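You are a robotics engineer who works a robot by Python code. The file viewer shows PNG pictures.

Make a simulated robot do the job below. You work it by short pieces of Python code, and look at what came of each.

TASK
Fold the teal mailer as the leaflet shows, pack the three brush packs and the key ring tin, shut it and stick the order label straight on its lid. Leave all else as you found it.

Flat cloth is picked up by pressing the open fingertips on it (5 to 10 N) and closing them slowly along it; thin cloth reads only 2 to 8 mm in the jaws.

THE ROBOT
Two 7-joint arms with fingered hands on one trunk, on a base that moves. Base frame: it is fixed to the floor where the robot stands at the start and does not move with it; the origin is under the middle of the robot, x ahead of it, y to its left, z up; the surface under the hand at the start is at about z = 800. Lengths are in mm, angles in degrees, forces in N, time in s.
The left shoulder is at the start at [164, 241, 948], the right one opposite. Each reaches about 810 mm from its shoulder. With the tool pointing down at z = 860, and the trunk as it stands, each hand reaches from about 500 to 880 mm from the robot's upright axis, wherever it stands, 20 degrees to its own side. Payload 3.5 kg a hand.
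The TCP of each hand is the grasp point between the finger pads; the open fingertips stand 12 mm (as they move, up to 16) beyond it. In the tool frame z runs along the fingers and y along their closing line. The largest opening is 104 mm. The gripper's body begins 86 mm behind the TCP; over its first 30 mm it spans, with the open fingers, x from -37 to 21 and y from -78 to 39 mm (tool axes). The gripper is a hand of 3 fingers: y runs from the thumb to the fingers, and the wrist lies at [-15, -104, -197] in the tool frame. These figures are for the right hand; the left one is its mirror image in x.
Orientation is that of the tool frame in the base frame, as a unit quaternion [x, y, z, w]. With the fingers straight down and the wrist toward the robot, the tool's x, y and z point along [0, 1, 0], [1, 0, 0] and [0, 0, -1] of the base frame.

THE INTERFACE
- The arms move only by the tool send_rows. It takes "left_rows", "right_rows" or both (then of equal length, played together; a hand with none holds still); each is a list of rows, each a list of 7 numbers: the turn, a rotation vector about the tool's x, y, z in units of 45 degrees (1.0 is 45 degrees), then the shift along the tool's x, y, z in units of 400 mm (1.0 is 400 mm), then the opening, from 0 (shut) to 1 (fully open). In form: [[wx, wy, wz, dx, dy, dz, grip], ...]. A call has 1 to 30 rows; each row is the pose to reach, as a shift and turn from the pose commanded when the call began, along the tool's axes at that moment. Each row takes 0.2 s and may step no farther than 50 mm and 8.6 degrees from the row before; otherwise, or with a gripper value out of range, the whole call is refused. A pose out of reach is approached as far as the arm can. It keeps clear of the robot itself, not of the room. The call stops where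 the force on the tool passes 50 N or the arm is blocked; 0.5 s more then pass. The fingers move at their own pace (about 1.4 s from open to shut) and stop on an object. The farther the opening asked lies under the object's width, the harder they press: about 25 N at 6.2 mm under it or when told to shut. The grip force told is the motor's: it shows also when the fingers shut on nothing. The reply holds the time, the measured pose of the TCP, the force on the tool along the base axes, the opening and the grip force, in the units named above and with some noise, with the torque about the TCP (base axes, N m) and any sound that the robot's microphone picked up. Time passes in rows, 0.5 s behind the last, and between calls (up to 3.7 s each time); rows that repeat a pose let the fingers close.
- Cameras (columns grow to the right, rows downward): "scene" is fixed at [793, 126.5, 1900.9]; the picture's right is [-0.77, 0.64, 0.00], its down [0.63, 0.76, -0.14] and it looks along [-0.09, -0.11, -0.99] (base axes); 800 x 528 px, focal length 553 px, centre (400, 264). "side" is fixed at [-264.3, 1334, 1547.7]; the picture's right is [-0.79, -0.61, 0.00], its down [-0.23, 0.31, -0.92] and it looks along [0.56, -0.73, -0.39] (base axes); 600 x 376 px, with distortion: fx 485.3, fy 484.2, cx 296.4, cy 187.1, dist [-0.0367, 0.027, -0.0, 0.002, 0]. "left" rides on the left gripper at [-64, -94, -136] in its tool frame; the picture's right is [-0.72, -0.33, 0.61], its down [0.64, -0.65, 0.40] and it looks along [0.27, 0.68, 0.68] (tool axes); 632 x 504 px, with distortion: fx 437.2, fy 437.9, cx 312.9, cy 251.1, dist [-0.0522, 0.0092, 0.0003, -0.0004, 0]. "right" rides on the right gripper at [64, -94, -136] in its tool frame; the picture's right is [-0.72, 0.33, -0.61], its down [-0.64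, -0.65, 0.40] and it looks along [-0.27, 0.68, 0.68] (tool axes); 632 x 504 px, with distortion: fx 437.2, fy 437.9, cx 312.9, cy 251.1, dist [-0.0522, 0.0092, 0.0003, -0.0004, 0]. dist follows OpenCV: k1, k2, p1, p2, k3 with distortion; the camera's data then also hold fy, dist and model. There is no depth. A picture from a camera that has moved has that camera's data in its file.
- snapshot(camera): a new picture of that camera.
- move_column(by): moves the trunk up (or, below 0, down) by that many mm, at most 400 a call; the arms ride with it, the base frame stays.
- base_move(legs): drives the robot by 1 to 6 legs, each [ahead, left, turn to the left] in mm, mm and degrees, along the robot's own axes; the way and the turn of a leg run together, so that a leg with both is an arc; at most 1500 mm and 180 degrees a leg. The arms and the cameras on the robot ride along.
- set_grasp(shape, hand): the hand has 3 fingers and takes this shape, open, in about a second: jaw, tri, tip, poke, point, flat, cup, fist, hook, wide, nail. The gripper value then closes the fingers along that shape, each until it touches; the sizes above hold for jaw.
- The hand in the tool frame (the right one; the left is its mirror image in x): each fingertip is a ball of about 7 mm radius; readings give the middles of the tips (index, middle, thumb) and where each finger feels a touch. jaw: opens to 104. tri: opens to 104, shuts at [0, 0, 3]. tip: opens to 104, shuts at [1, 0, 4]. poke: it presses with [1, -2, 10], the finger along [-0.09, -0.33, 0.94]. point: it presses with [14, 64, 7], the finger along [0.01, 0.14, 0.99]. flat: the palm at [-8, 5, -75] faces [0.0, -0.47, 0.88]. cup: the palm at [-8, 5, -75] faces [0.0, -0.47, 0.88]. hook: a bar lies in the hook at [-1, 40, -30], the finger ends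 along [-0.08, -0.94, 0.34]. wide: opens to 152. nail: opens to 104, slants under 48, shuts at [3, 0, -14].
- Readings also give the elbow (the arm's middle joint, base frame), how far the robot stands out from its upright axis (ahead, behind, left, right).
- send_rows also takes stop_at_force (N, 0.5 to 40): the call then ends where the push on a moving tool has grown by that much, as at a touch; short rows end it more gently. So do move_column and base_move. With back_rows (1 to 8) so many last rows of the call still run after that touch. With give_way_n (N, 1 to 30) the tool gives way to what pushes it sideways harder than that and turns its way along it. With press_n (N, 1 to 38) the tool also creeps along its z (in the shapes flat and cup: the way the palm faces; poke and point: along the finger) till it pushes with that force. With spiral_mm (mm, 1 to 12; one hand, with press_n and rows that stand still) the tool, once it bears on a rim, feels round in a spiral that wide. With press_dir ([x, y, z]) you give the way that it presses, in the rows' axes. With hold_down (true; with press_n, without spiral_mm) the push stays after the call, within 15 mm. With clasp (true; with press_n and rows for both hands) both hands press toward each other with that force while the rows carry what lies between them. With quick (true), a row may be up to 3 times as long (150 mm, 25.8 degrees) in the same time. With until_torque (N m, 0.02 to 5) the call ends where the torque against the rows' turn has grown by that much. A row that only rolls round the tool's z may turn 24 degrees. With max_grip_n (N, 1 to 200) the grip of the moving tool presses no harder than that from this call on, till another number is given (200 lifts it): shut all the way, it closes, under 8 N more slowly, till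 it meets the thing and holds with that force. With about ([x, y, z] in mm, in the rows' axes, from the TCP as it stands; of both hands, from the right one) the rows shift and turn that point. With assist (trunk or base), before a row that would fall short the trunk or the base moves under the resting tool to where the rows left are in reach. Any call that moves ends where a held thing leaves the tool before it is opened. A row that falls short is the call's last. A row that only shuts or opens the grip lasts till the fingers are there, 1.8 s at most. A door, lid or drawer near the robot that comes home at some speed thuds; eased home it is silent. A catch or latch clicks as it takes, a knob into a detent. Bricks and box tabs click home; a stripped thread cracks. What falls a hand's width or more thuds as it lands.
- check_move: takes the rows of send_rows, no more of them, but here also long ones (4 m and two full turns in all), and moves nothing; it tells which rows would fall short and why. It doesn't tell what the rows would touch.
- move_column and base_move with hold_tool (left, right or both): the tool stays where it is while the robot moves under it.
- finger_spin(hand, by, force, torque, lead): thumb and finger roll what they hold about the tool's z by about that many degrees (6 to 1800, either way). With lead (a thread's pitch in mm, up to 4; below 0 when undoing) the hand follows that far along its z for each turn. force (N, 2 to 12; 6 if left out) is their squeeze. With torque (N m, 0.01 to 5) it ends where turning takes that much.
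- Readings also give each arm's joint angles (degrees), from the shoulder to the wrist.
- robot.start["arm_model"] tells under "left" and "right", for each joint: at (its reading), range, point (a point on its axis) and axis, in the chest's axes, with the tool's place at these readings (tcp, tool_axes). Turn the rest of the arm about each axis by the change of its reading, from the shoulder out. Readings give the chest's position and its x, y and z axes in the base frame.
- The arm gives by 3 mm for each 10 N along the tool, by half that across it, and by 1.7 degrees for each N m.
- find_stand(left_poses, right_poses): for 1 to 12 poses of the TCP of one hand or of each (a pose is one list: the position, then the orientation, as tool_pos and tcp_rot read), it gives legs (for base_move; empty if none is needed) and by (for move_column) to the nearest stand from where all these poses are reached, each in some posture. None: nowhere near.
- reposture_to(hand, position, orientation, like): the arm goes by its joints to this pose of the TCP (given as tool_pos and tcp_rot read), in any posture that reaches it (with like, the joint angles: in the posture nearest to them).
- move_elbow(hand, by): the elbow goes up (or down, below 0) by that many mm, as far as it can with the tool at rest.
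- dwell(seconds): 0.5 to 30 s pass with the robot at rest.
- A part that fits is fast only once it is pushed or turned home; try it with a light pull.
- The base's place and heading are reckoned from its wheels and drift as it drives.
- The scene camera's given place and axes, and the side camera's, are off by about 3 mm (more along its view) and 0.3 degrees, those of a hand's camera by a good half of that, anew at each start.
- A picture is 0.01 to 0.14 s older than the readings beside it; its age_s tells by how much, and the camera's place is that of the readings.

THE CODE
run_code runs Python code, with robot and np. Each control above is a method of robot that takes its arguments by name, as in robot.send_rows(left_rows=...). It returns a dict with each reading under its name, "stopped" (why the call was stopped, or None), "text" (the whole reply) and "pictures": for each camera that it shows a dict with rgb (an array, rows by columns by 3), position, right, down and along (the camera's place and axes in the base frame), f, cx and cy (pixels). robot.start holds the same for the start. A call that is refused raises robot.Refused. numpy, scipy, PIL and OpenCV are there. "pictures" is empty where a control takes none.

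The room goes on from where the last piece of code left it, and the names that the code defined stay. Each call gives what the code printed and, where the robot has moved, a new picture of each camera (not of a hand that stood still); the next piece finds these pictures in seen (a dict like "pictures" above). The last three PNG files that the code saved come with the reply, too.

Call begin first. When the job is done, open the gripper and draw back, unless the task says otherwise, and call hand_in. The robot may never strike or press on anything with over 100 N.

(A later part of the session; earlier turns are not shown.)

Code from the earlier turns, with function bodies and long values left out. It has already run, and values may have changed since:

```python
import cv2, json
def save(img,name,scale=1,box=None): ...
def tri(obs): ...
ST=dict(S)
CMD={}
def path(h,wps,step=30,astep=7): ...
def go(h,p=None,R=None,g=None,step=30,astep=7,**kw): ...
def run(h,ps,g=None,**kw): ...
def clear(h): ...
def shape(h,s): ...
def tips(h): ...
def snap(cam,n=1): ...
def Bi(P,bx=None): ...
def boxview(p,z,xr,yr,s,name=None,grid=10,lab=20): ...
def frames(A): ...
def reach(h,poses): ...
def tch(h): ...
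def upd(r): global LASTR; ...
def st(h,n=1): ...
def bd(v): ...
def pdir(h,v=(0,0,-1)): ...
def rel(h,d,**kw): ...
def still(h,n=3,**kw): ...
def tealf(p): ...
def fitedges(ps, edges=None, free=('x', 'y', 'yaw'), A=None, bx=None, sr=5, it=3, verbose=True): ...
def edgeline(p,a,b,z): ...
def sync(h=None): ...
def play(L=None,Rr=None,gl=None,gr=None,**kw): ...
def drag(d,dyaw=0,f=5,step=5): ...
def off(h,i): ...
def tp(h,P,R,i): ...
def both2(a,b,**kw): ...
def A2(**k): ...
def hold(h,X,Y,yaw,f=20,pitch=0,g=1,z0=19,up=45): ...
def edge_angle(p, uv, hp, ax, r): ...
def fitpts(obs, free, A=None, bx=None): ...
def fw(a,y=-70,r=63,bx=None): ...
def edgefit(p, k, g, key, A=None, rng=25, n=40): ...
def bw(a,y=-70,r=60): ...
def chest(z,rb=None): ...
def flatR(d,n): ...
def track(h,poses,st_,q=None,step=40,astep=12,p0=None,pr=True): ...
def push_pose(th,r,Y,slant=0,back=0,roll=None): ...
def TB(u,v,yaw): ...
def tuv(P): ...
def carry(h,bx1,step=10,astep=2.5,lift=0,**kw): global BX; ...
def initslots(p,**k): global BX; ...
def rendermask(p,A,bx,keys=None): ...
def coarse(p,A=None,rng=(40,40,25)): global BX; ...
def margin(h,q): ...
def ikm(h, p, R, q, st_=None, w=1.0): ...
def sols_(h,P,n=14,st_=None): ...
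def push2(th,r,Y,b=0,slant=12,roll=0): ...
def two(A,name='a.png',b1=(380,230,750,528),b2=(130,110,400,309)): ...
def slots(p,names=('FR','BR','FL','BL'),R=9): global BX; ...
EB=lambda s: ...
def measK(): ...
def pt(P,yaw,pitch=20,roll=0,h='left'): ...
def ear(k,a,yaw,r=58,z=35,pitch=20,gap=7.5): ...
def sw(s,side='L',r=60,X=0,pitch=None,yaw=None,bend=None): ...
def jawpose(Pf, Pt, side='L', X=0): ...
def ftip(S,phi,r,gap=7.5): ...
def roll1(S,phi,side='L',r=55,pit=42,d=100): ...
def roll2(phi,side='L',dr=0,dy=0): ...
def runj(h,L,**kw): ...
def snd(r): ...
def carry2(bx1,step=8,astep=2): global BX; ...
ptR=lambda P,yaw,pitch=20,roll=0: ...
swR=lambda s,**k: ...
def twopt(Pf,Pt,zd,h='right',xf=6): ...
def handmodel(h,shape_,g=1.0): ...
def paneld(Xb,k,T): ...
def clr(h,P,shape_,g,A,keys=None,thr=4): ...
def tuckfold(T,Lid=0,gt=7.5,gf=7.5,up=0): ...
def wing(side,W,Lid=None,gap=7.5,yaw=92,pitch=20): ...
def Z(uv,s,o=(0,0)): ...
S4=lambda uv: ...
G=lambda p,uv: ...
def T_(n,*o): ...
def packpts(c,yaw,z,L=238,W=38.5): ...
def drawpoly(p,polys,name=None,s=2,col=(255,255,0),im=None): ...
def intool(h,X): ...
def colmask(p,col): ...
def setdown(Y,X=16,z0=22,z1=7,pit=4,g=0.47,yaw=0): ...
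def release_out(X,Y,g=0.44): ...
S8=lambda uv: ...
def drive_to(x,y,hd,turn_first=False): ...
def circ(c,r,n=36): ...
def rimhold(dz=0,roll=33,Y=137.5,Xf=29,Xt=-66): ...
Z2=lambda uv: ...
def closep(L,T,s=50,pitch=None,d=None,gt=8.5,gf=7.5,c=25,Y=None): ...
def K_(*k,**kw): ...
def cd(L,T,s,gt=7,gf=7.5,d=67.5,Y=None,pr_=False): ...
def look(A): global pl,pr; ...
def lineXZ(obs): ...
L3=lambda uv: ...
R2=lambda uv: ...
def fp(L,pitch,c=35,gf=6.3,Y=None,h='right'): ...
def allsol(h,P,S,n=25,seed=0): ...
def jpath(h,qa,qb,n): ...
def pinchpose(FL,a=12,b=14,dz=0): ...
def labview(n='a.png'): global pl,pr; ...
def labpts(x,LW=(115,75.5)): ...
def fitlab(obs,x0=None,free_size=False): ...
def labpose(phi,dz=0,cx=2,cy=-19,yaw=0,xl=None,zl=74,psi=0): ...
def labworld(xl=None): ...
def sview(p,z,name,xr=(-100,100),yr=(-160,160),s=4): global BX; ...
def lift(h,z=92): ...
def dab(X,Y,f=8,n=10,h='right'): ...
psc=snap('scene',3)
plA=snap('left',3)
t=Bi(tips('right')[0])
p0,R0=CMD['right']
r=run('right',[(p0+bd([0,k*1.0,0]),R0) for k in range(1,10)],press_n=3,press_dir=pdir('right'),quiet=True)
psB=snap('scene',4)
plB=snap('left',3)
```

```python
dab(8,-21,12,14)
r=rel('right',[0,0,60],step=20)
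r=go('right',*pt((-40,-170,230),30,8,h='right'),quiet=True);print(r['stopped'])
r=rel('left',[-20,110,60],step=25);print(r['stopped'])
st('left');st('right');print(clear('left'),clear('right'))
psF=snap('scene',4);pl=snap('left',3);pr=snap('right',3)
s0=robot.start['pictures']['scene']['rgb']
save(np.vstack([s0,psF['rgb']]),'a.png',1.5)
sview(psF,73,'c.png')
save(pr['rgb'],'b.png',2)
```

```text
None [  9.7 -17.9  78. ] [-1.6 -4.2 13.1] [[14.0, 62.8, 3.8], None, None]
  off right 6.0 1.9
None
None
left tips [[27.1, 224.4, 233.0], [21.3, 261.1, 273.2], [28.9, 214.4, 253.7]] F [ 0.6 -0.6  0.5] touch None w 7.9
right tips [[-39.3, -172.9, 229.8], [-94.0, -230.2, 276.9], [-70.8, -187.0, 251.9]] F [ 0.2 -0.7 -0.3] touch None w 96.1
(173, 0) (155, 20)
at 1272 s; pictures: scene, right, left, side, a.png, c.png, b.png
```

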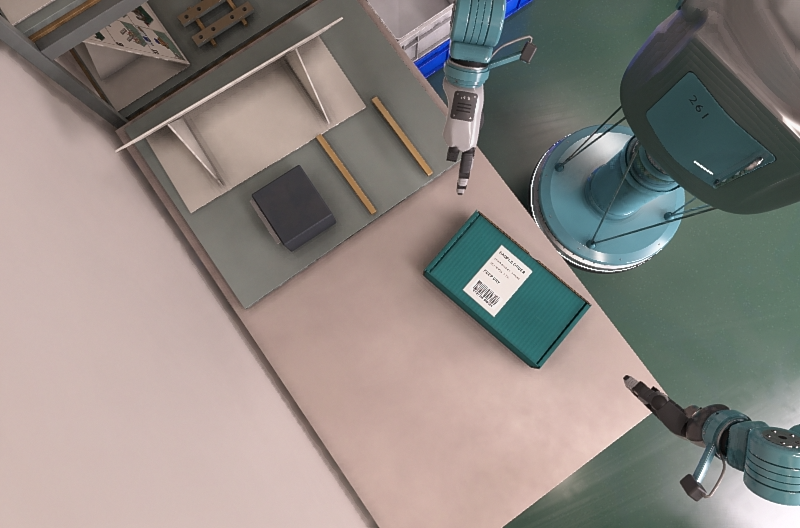

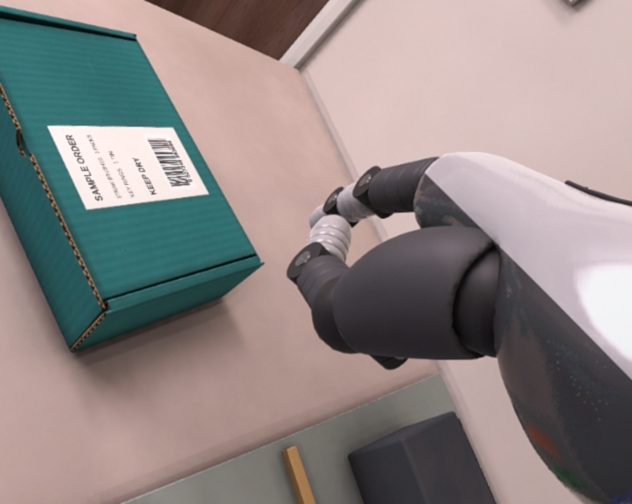

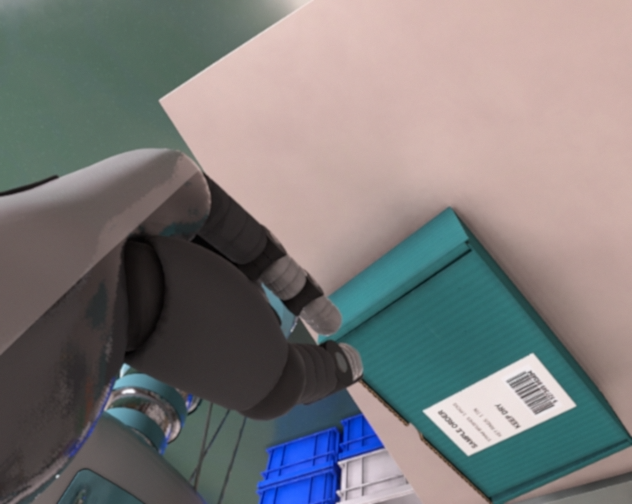

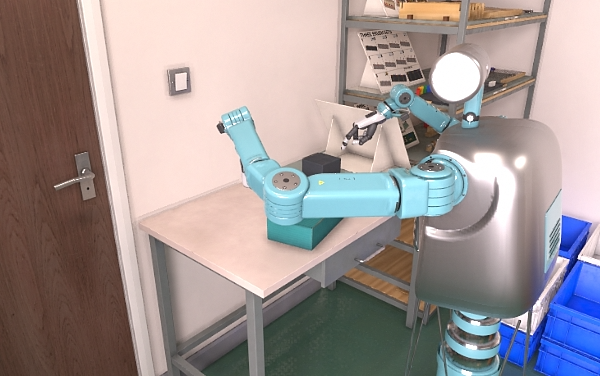

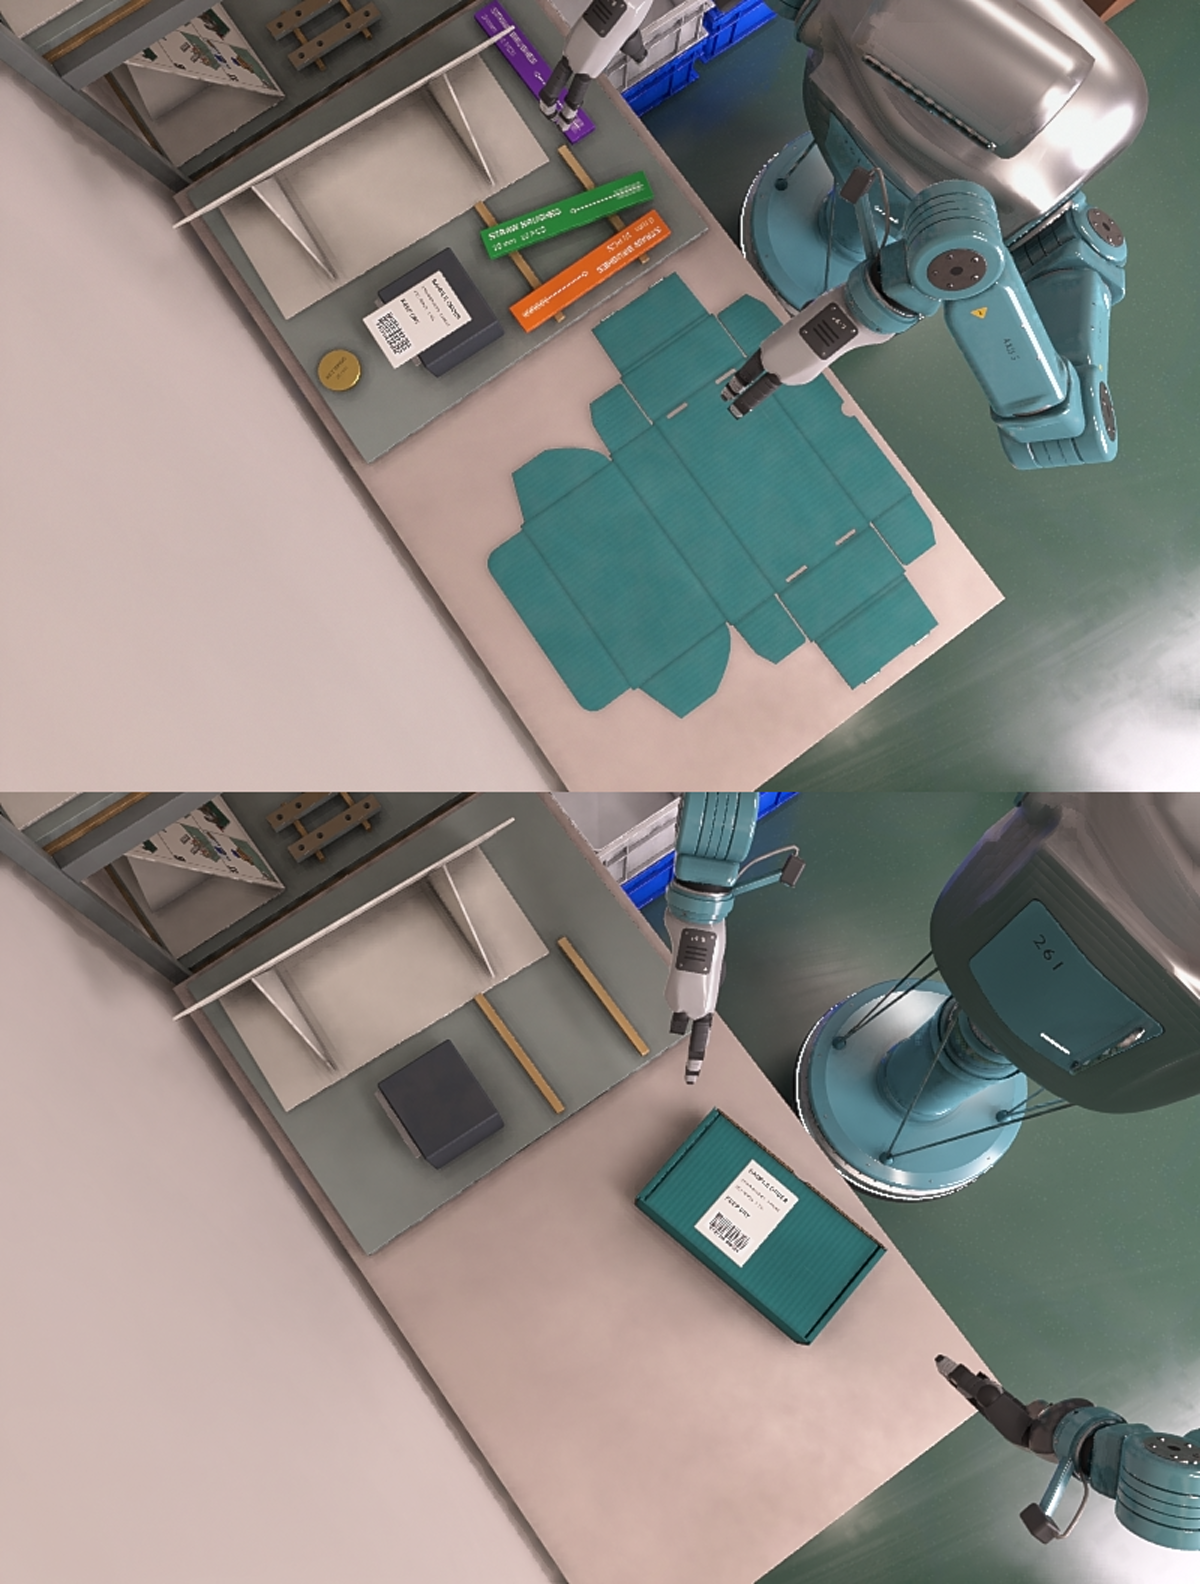

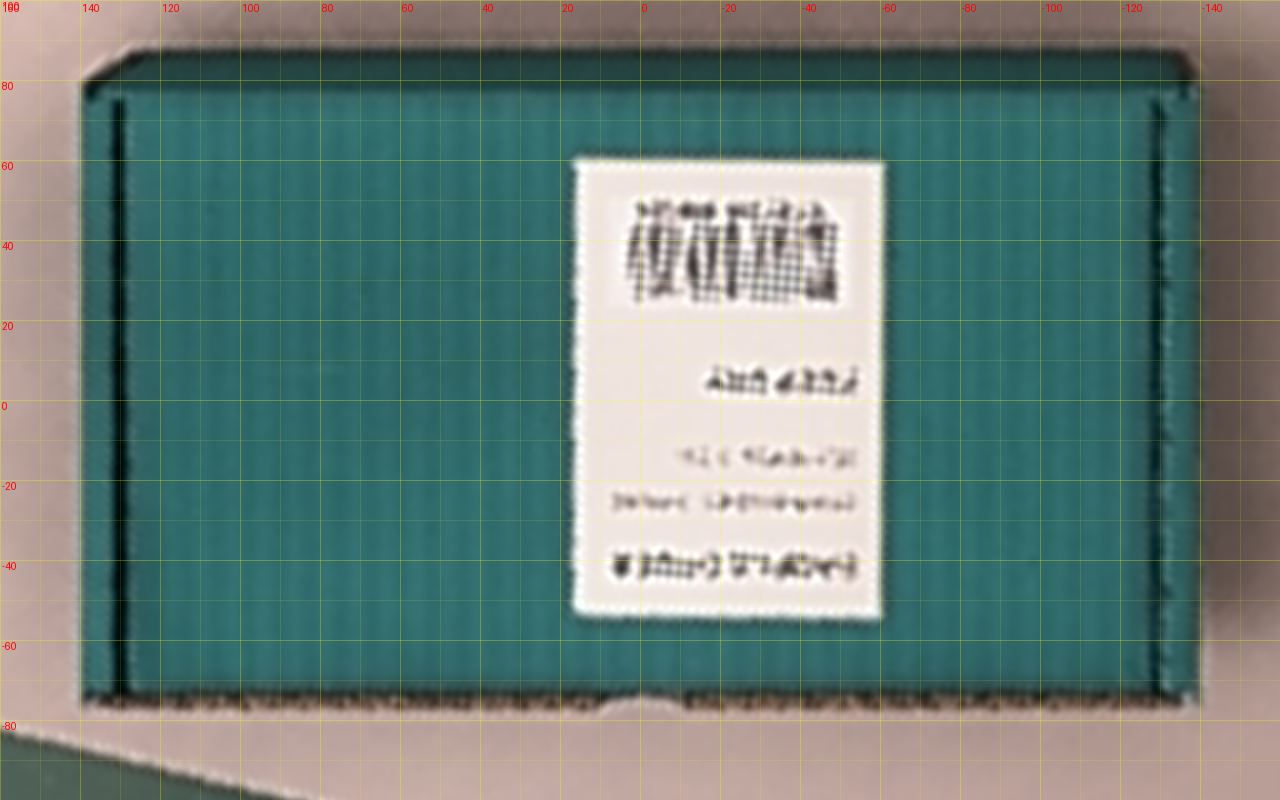

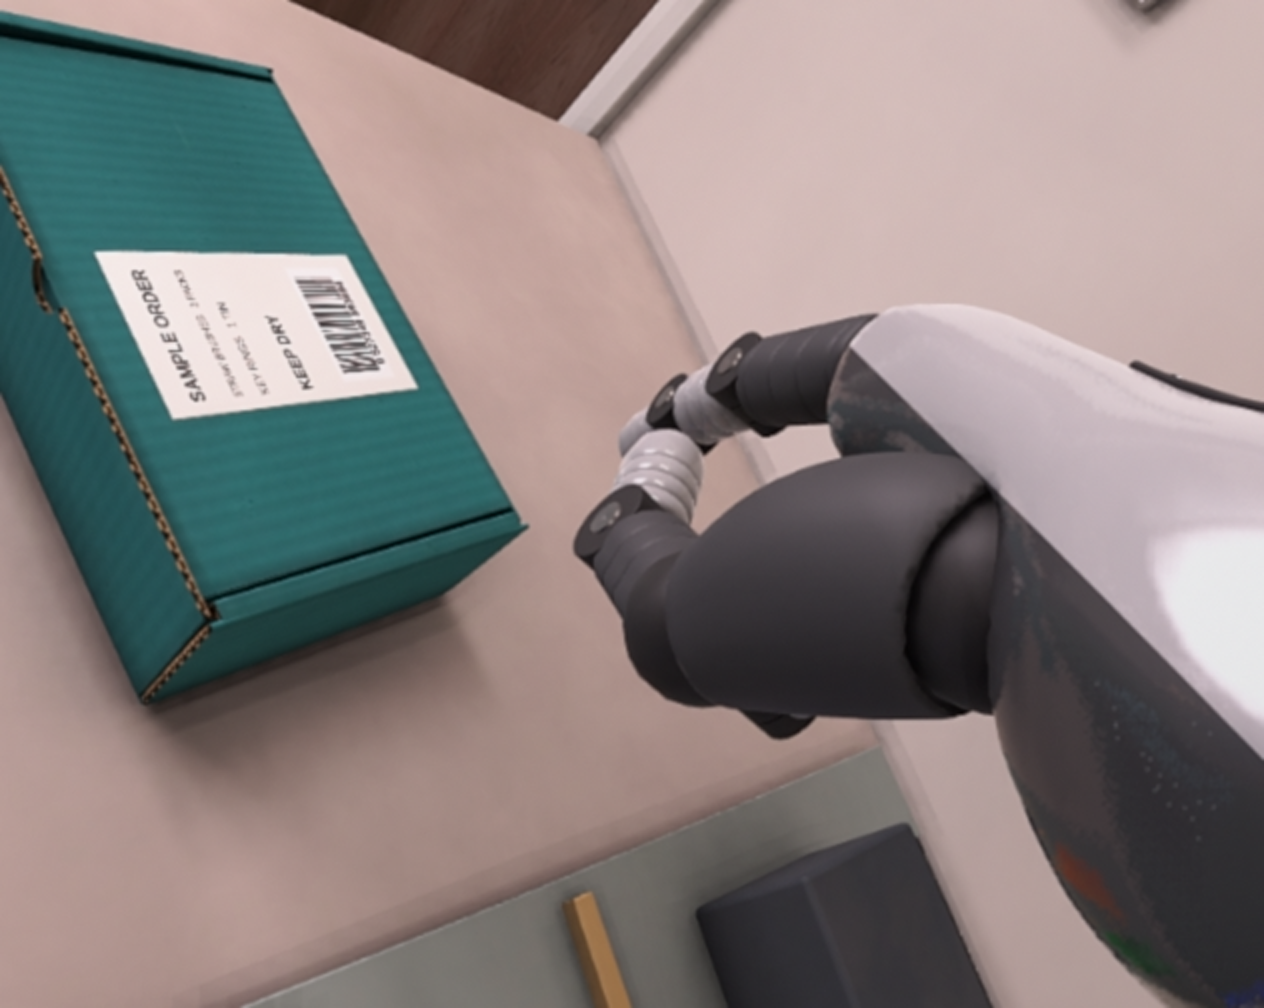

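```python
obs4=[((528,353),(346,255)),((575,403),(417,387)),((467,457),(172,419)),((422,411),(95,252))]
C=[]
def refine(p,uv):
    g=cv2.cvtColor(p['rgb'],cv2.COLOR_RGB2GRAY).astype(np.float32)
    c=np.array([[uv]],np.float32);cv2.cornerSubPix(g,c,(5,5),(-1,-1),(3,40,0.01));return c[0,0]
for a,b in obs4:
    X,e=tri([(pl,refine(pl,a)),(pr,refine(pr,Z(b,2)))]);C.append(Bi(X));print(np.round(Bi(X),1),e)
C=np.array(C);d=(C[0]+C[1]-C[2]-C[3])/2;print('yaw',np.degrees(np.arctan2(d[1],d[0])),'slope',np.degrees(np.arctan2(d[2],d[0])))
shape('left','jaw');shape('right','jaw')
r=upd(robot.dwell(seconds=20));snd(r);st('left');st('right')
psG=snap('scene',4);psdG=snap('side',3);pr2=snap('right',3)
df=np.abs(psG['rgb'].astype(float)-psF['rgb'].astype(float)).mean(2)[205:372,420:595];print(df.max(),df.mean())
save(np.vstack([robot.start['pictures']['side']['rgb'],psdG['rgb']]),'a.png',2)
sview(psG,73,'c.png')
```

```text
[60.7 17.8 76.5] [array([0.2, 0. ]), array([-0.2, -0. ])]
[ 60.  -58.7  76.7] [array([0.1, 0. ]), array([-0.1, -0. ])]
[-54.2 -57.5  73.6] [array([-0.1, -0. ]), array([0.2, 0. ])]
[-53.3  18.7  72.8] [array([ 0.3, -0. ]), array([-0.4, -0.1])]
yaw -0.5227923238204135 slope 1.719688567828937
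left tips [[27.7, 249.4, 193.0], [10.2, 247.6, 193.6], [33.5, 191.1, 295.5]] F [-0.  0. -0.] touch None w 103.6
right tips [[-38.8, -179.7, 228.0], [-28.7, -194.4, 226.5], [-136.1, -244.0, 211.4]] F [-0.  0. -0.] touch None w 93.8
61.333333333333336 0.6411976047904192
at 1297 s; pictures: scene, left, side, a.png, c.png
```

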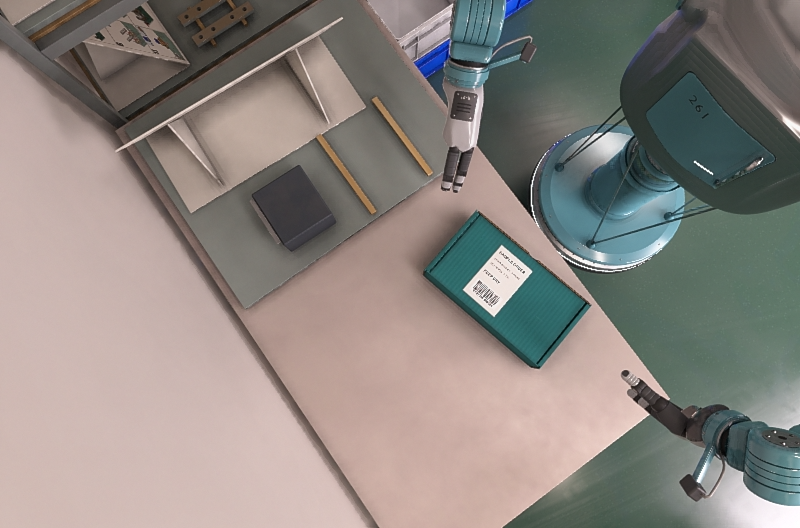

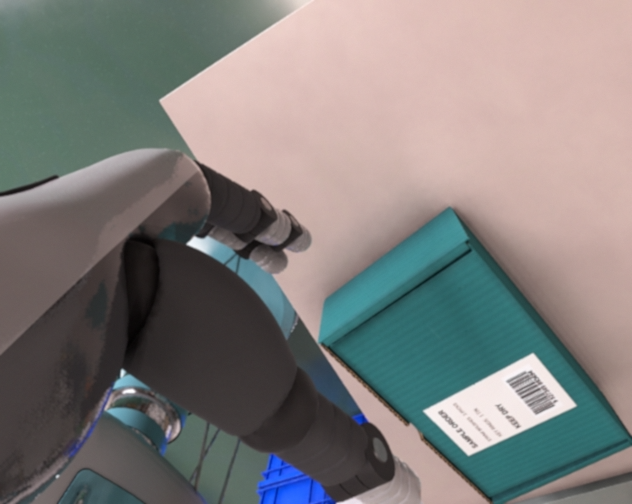

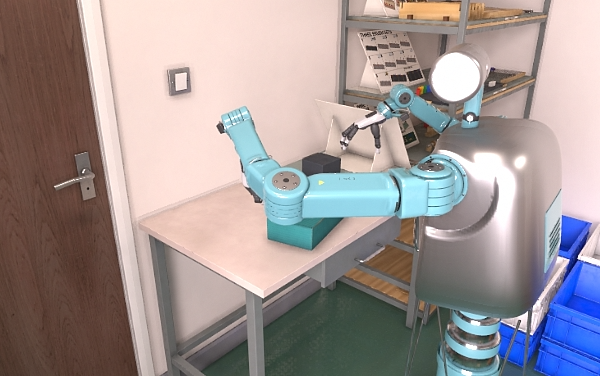

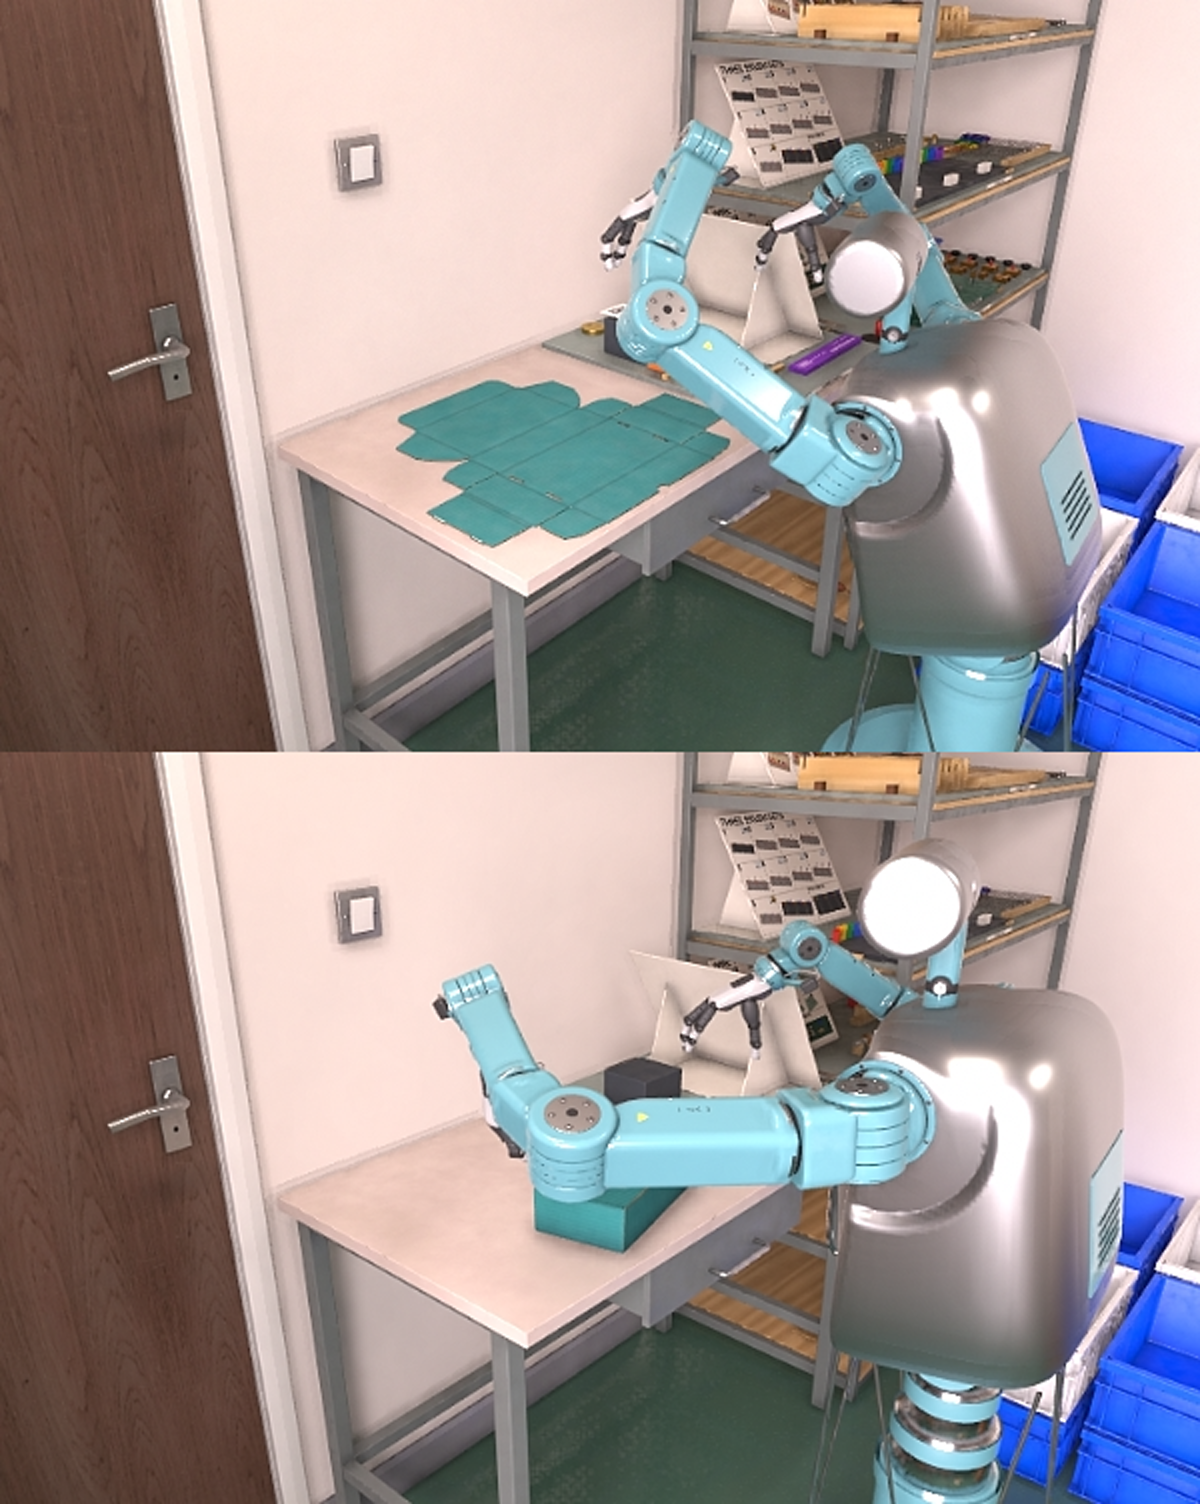

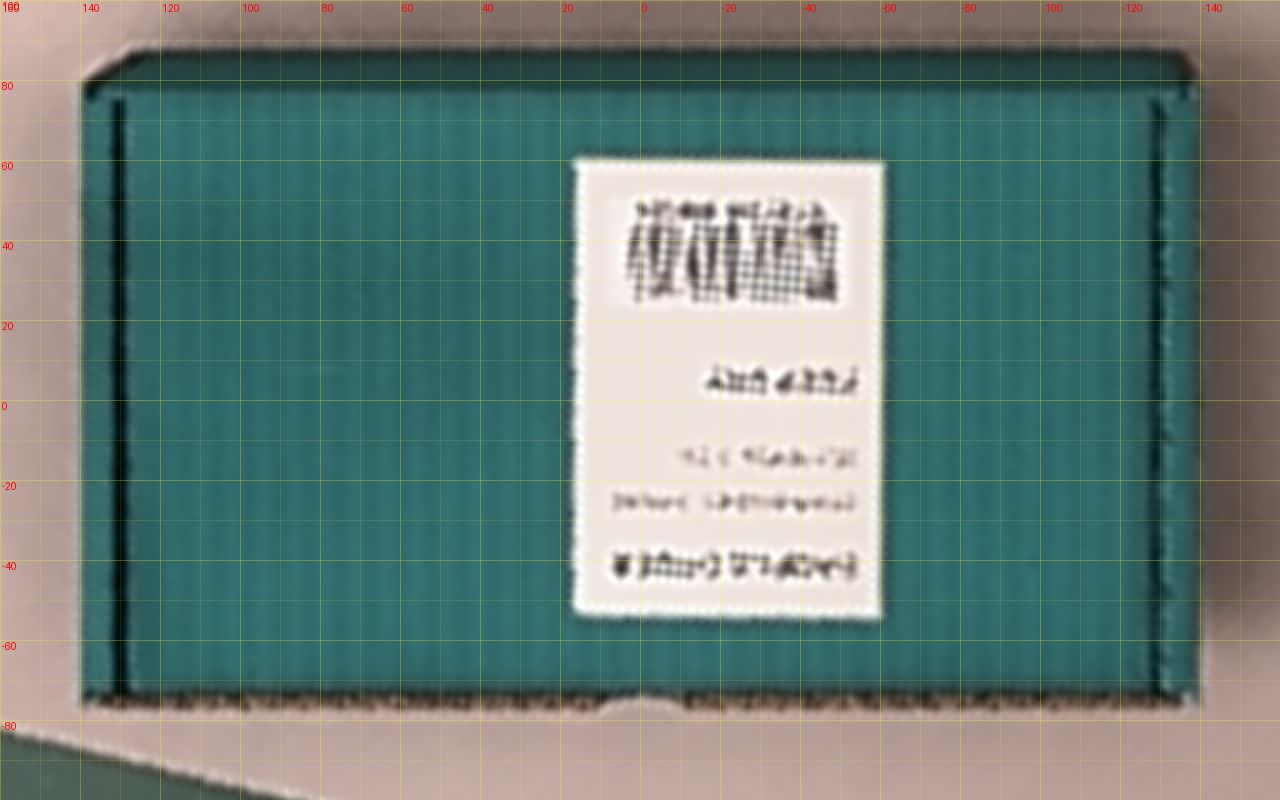

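```python
sync()
r=play(L=path('left',[(CMD['left'][0]+[0,40,90],None)],step=25),quiet=True);print(r['stopped'])
r=play(Rr=path('right',[(CMD['right'][0]+[0,-20,70],None)],step=25),quiet=True);print(r['stopped']);snd(r)
st('left');st('right');print(clear('left'),clear('right'))
```

```text
None
None
left tips [[36.4, 290.7, 279.8], [18.9, 288.8, 280.4], [42.1, 232.4, 382.3]] F [0.  0.  0.4] touch None w 103.6
right tips [[-42.2, -198.4, 298.3], [-32.2, -213.1, 296.8], [-139.5, -262.7, 281.7]] F [-0.2  0.3 -1. ] touch None w 93.8
(263, 0) (157, 18)
at 1301 s; pictures: scene, right, left, side
```

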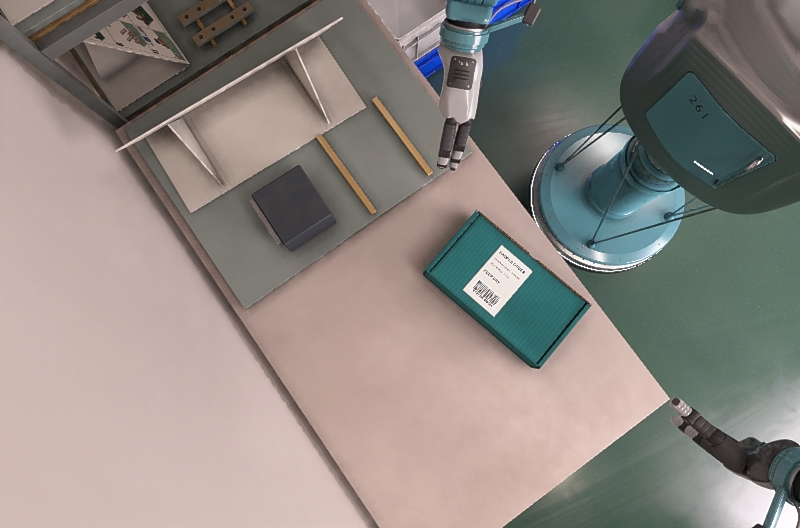

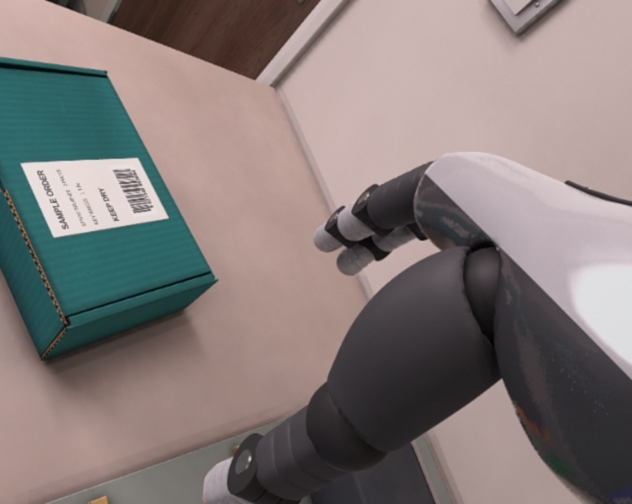

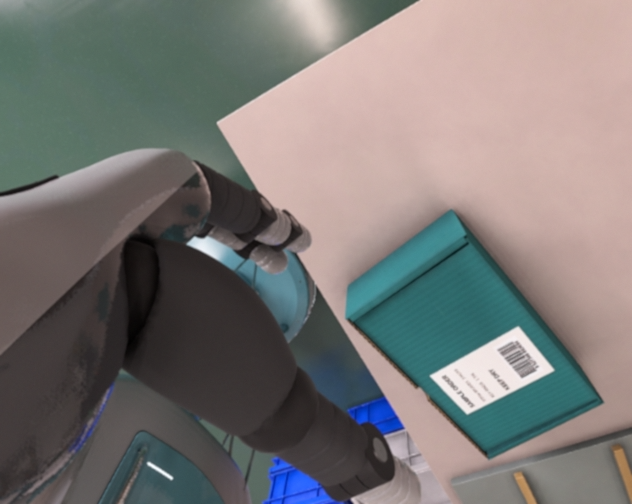

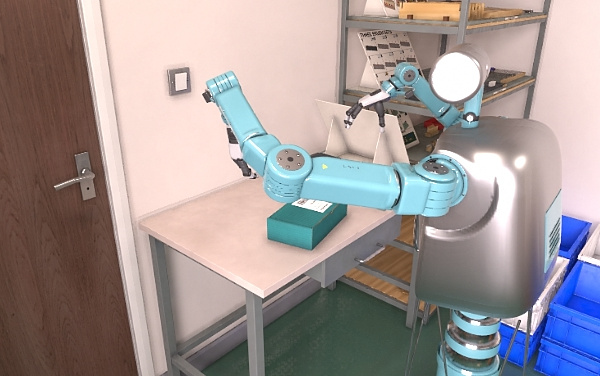

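Request:
hand_in()

```text
Handed in.
```

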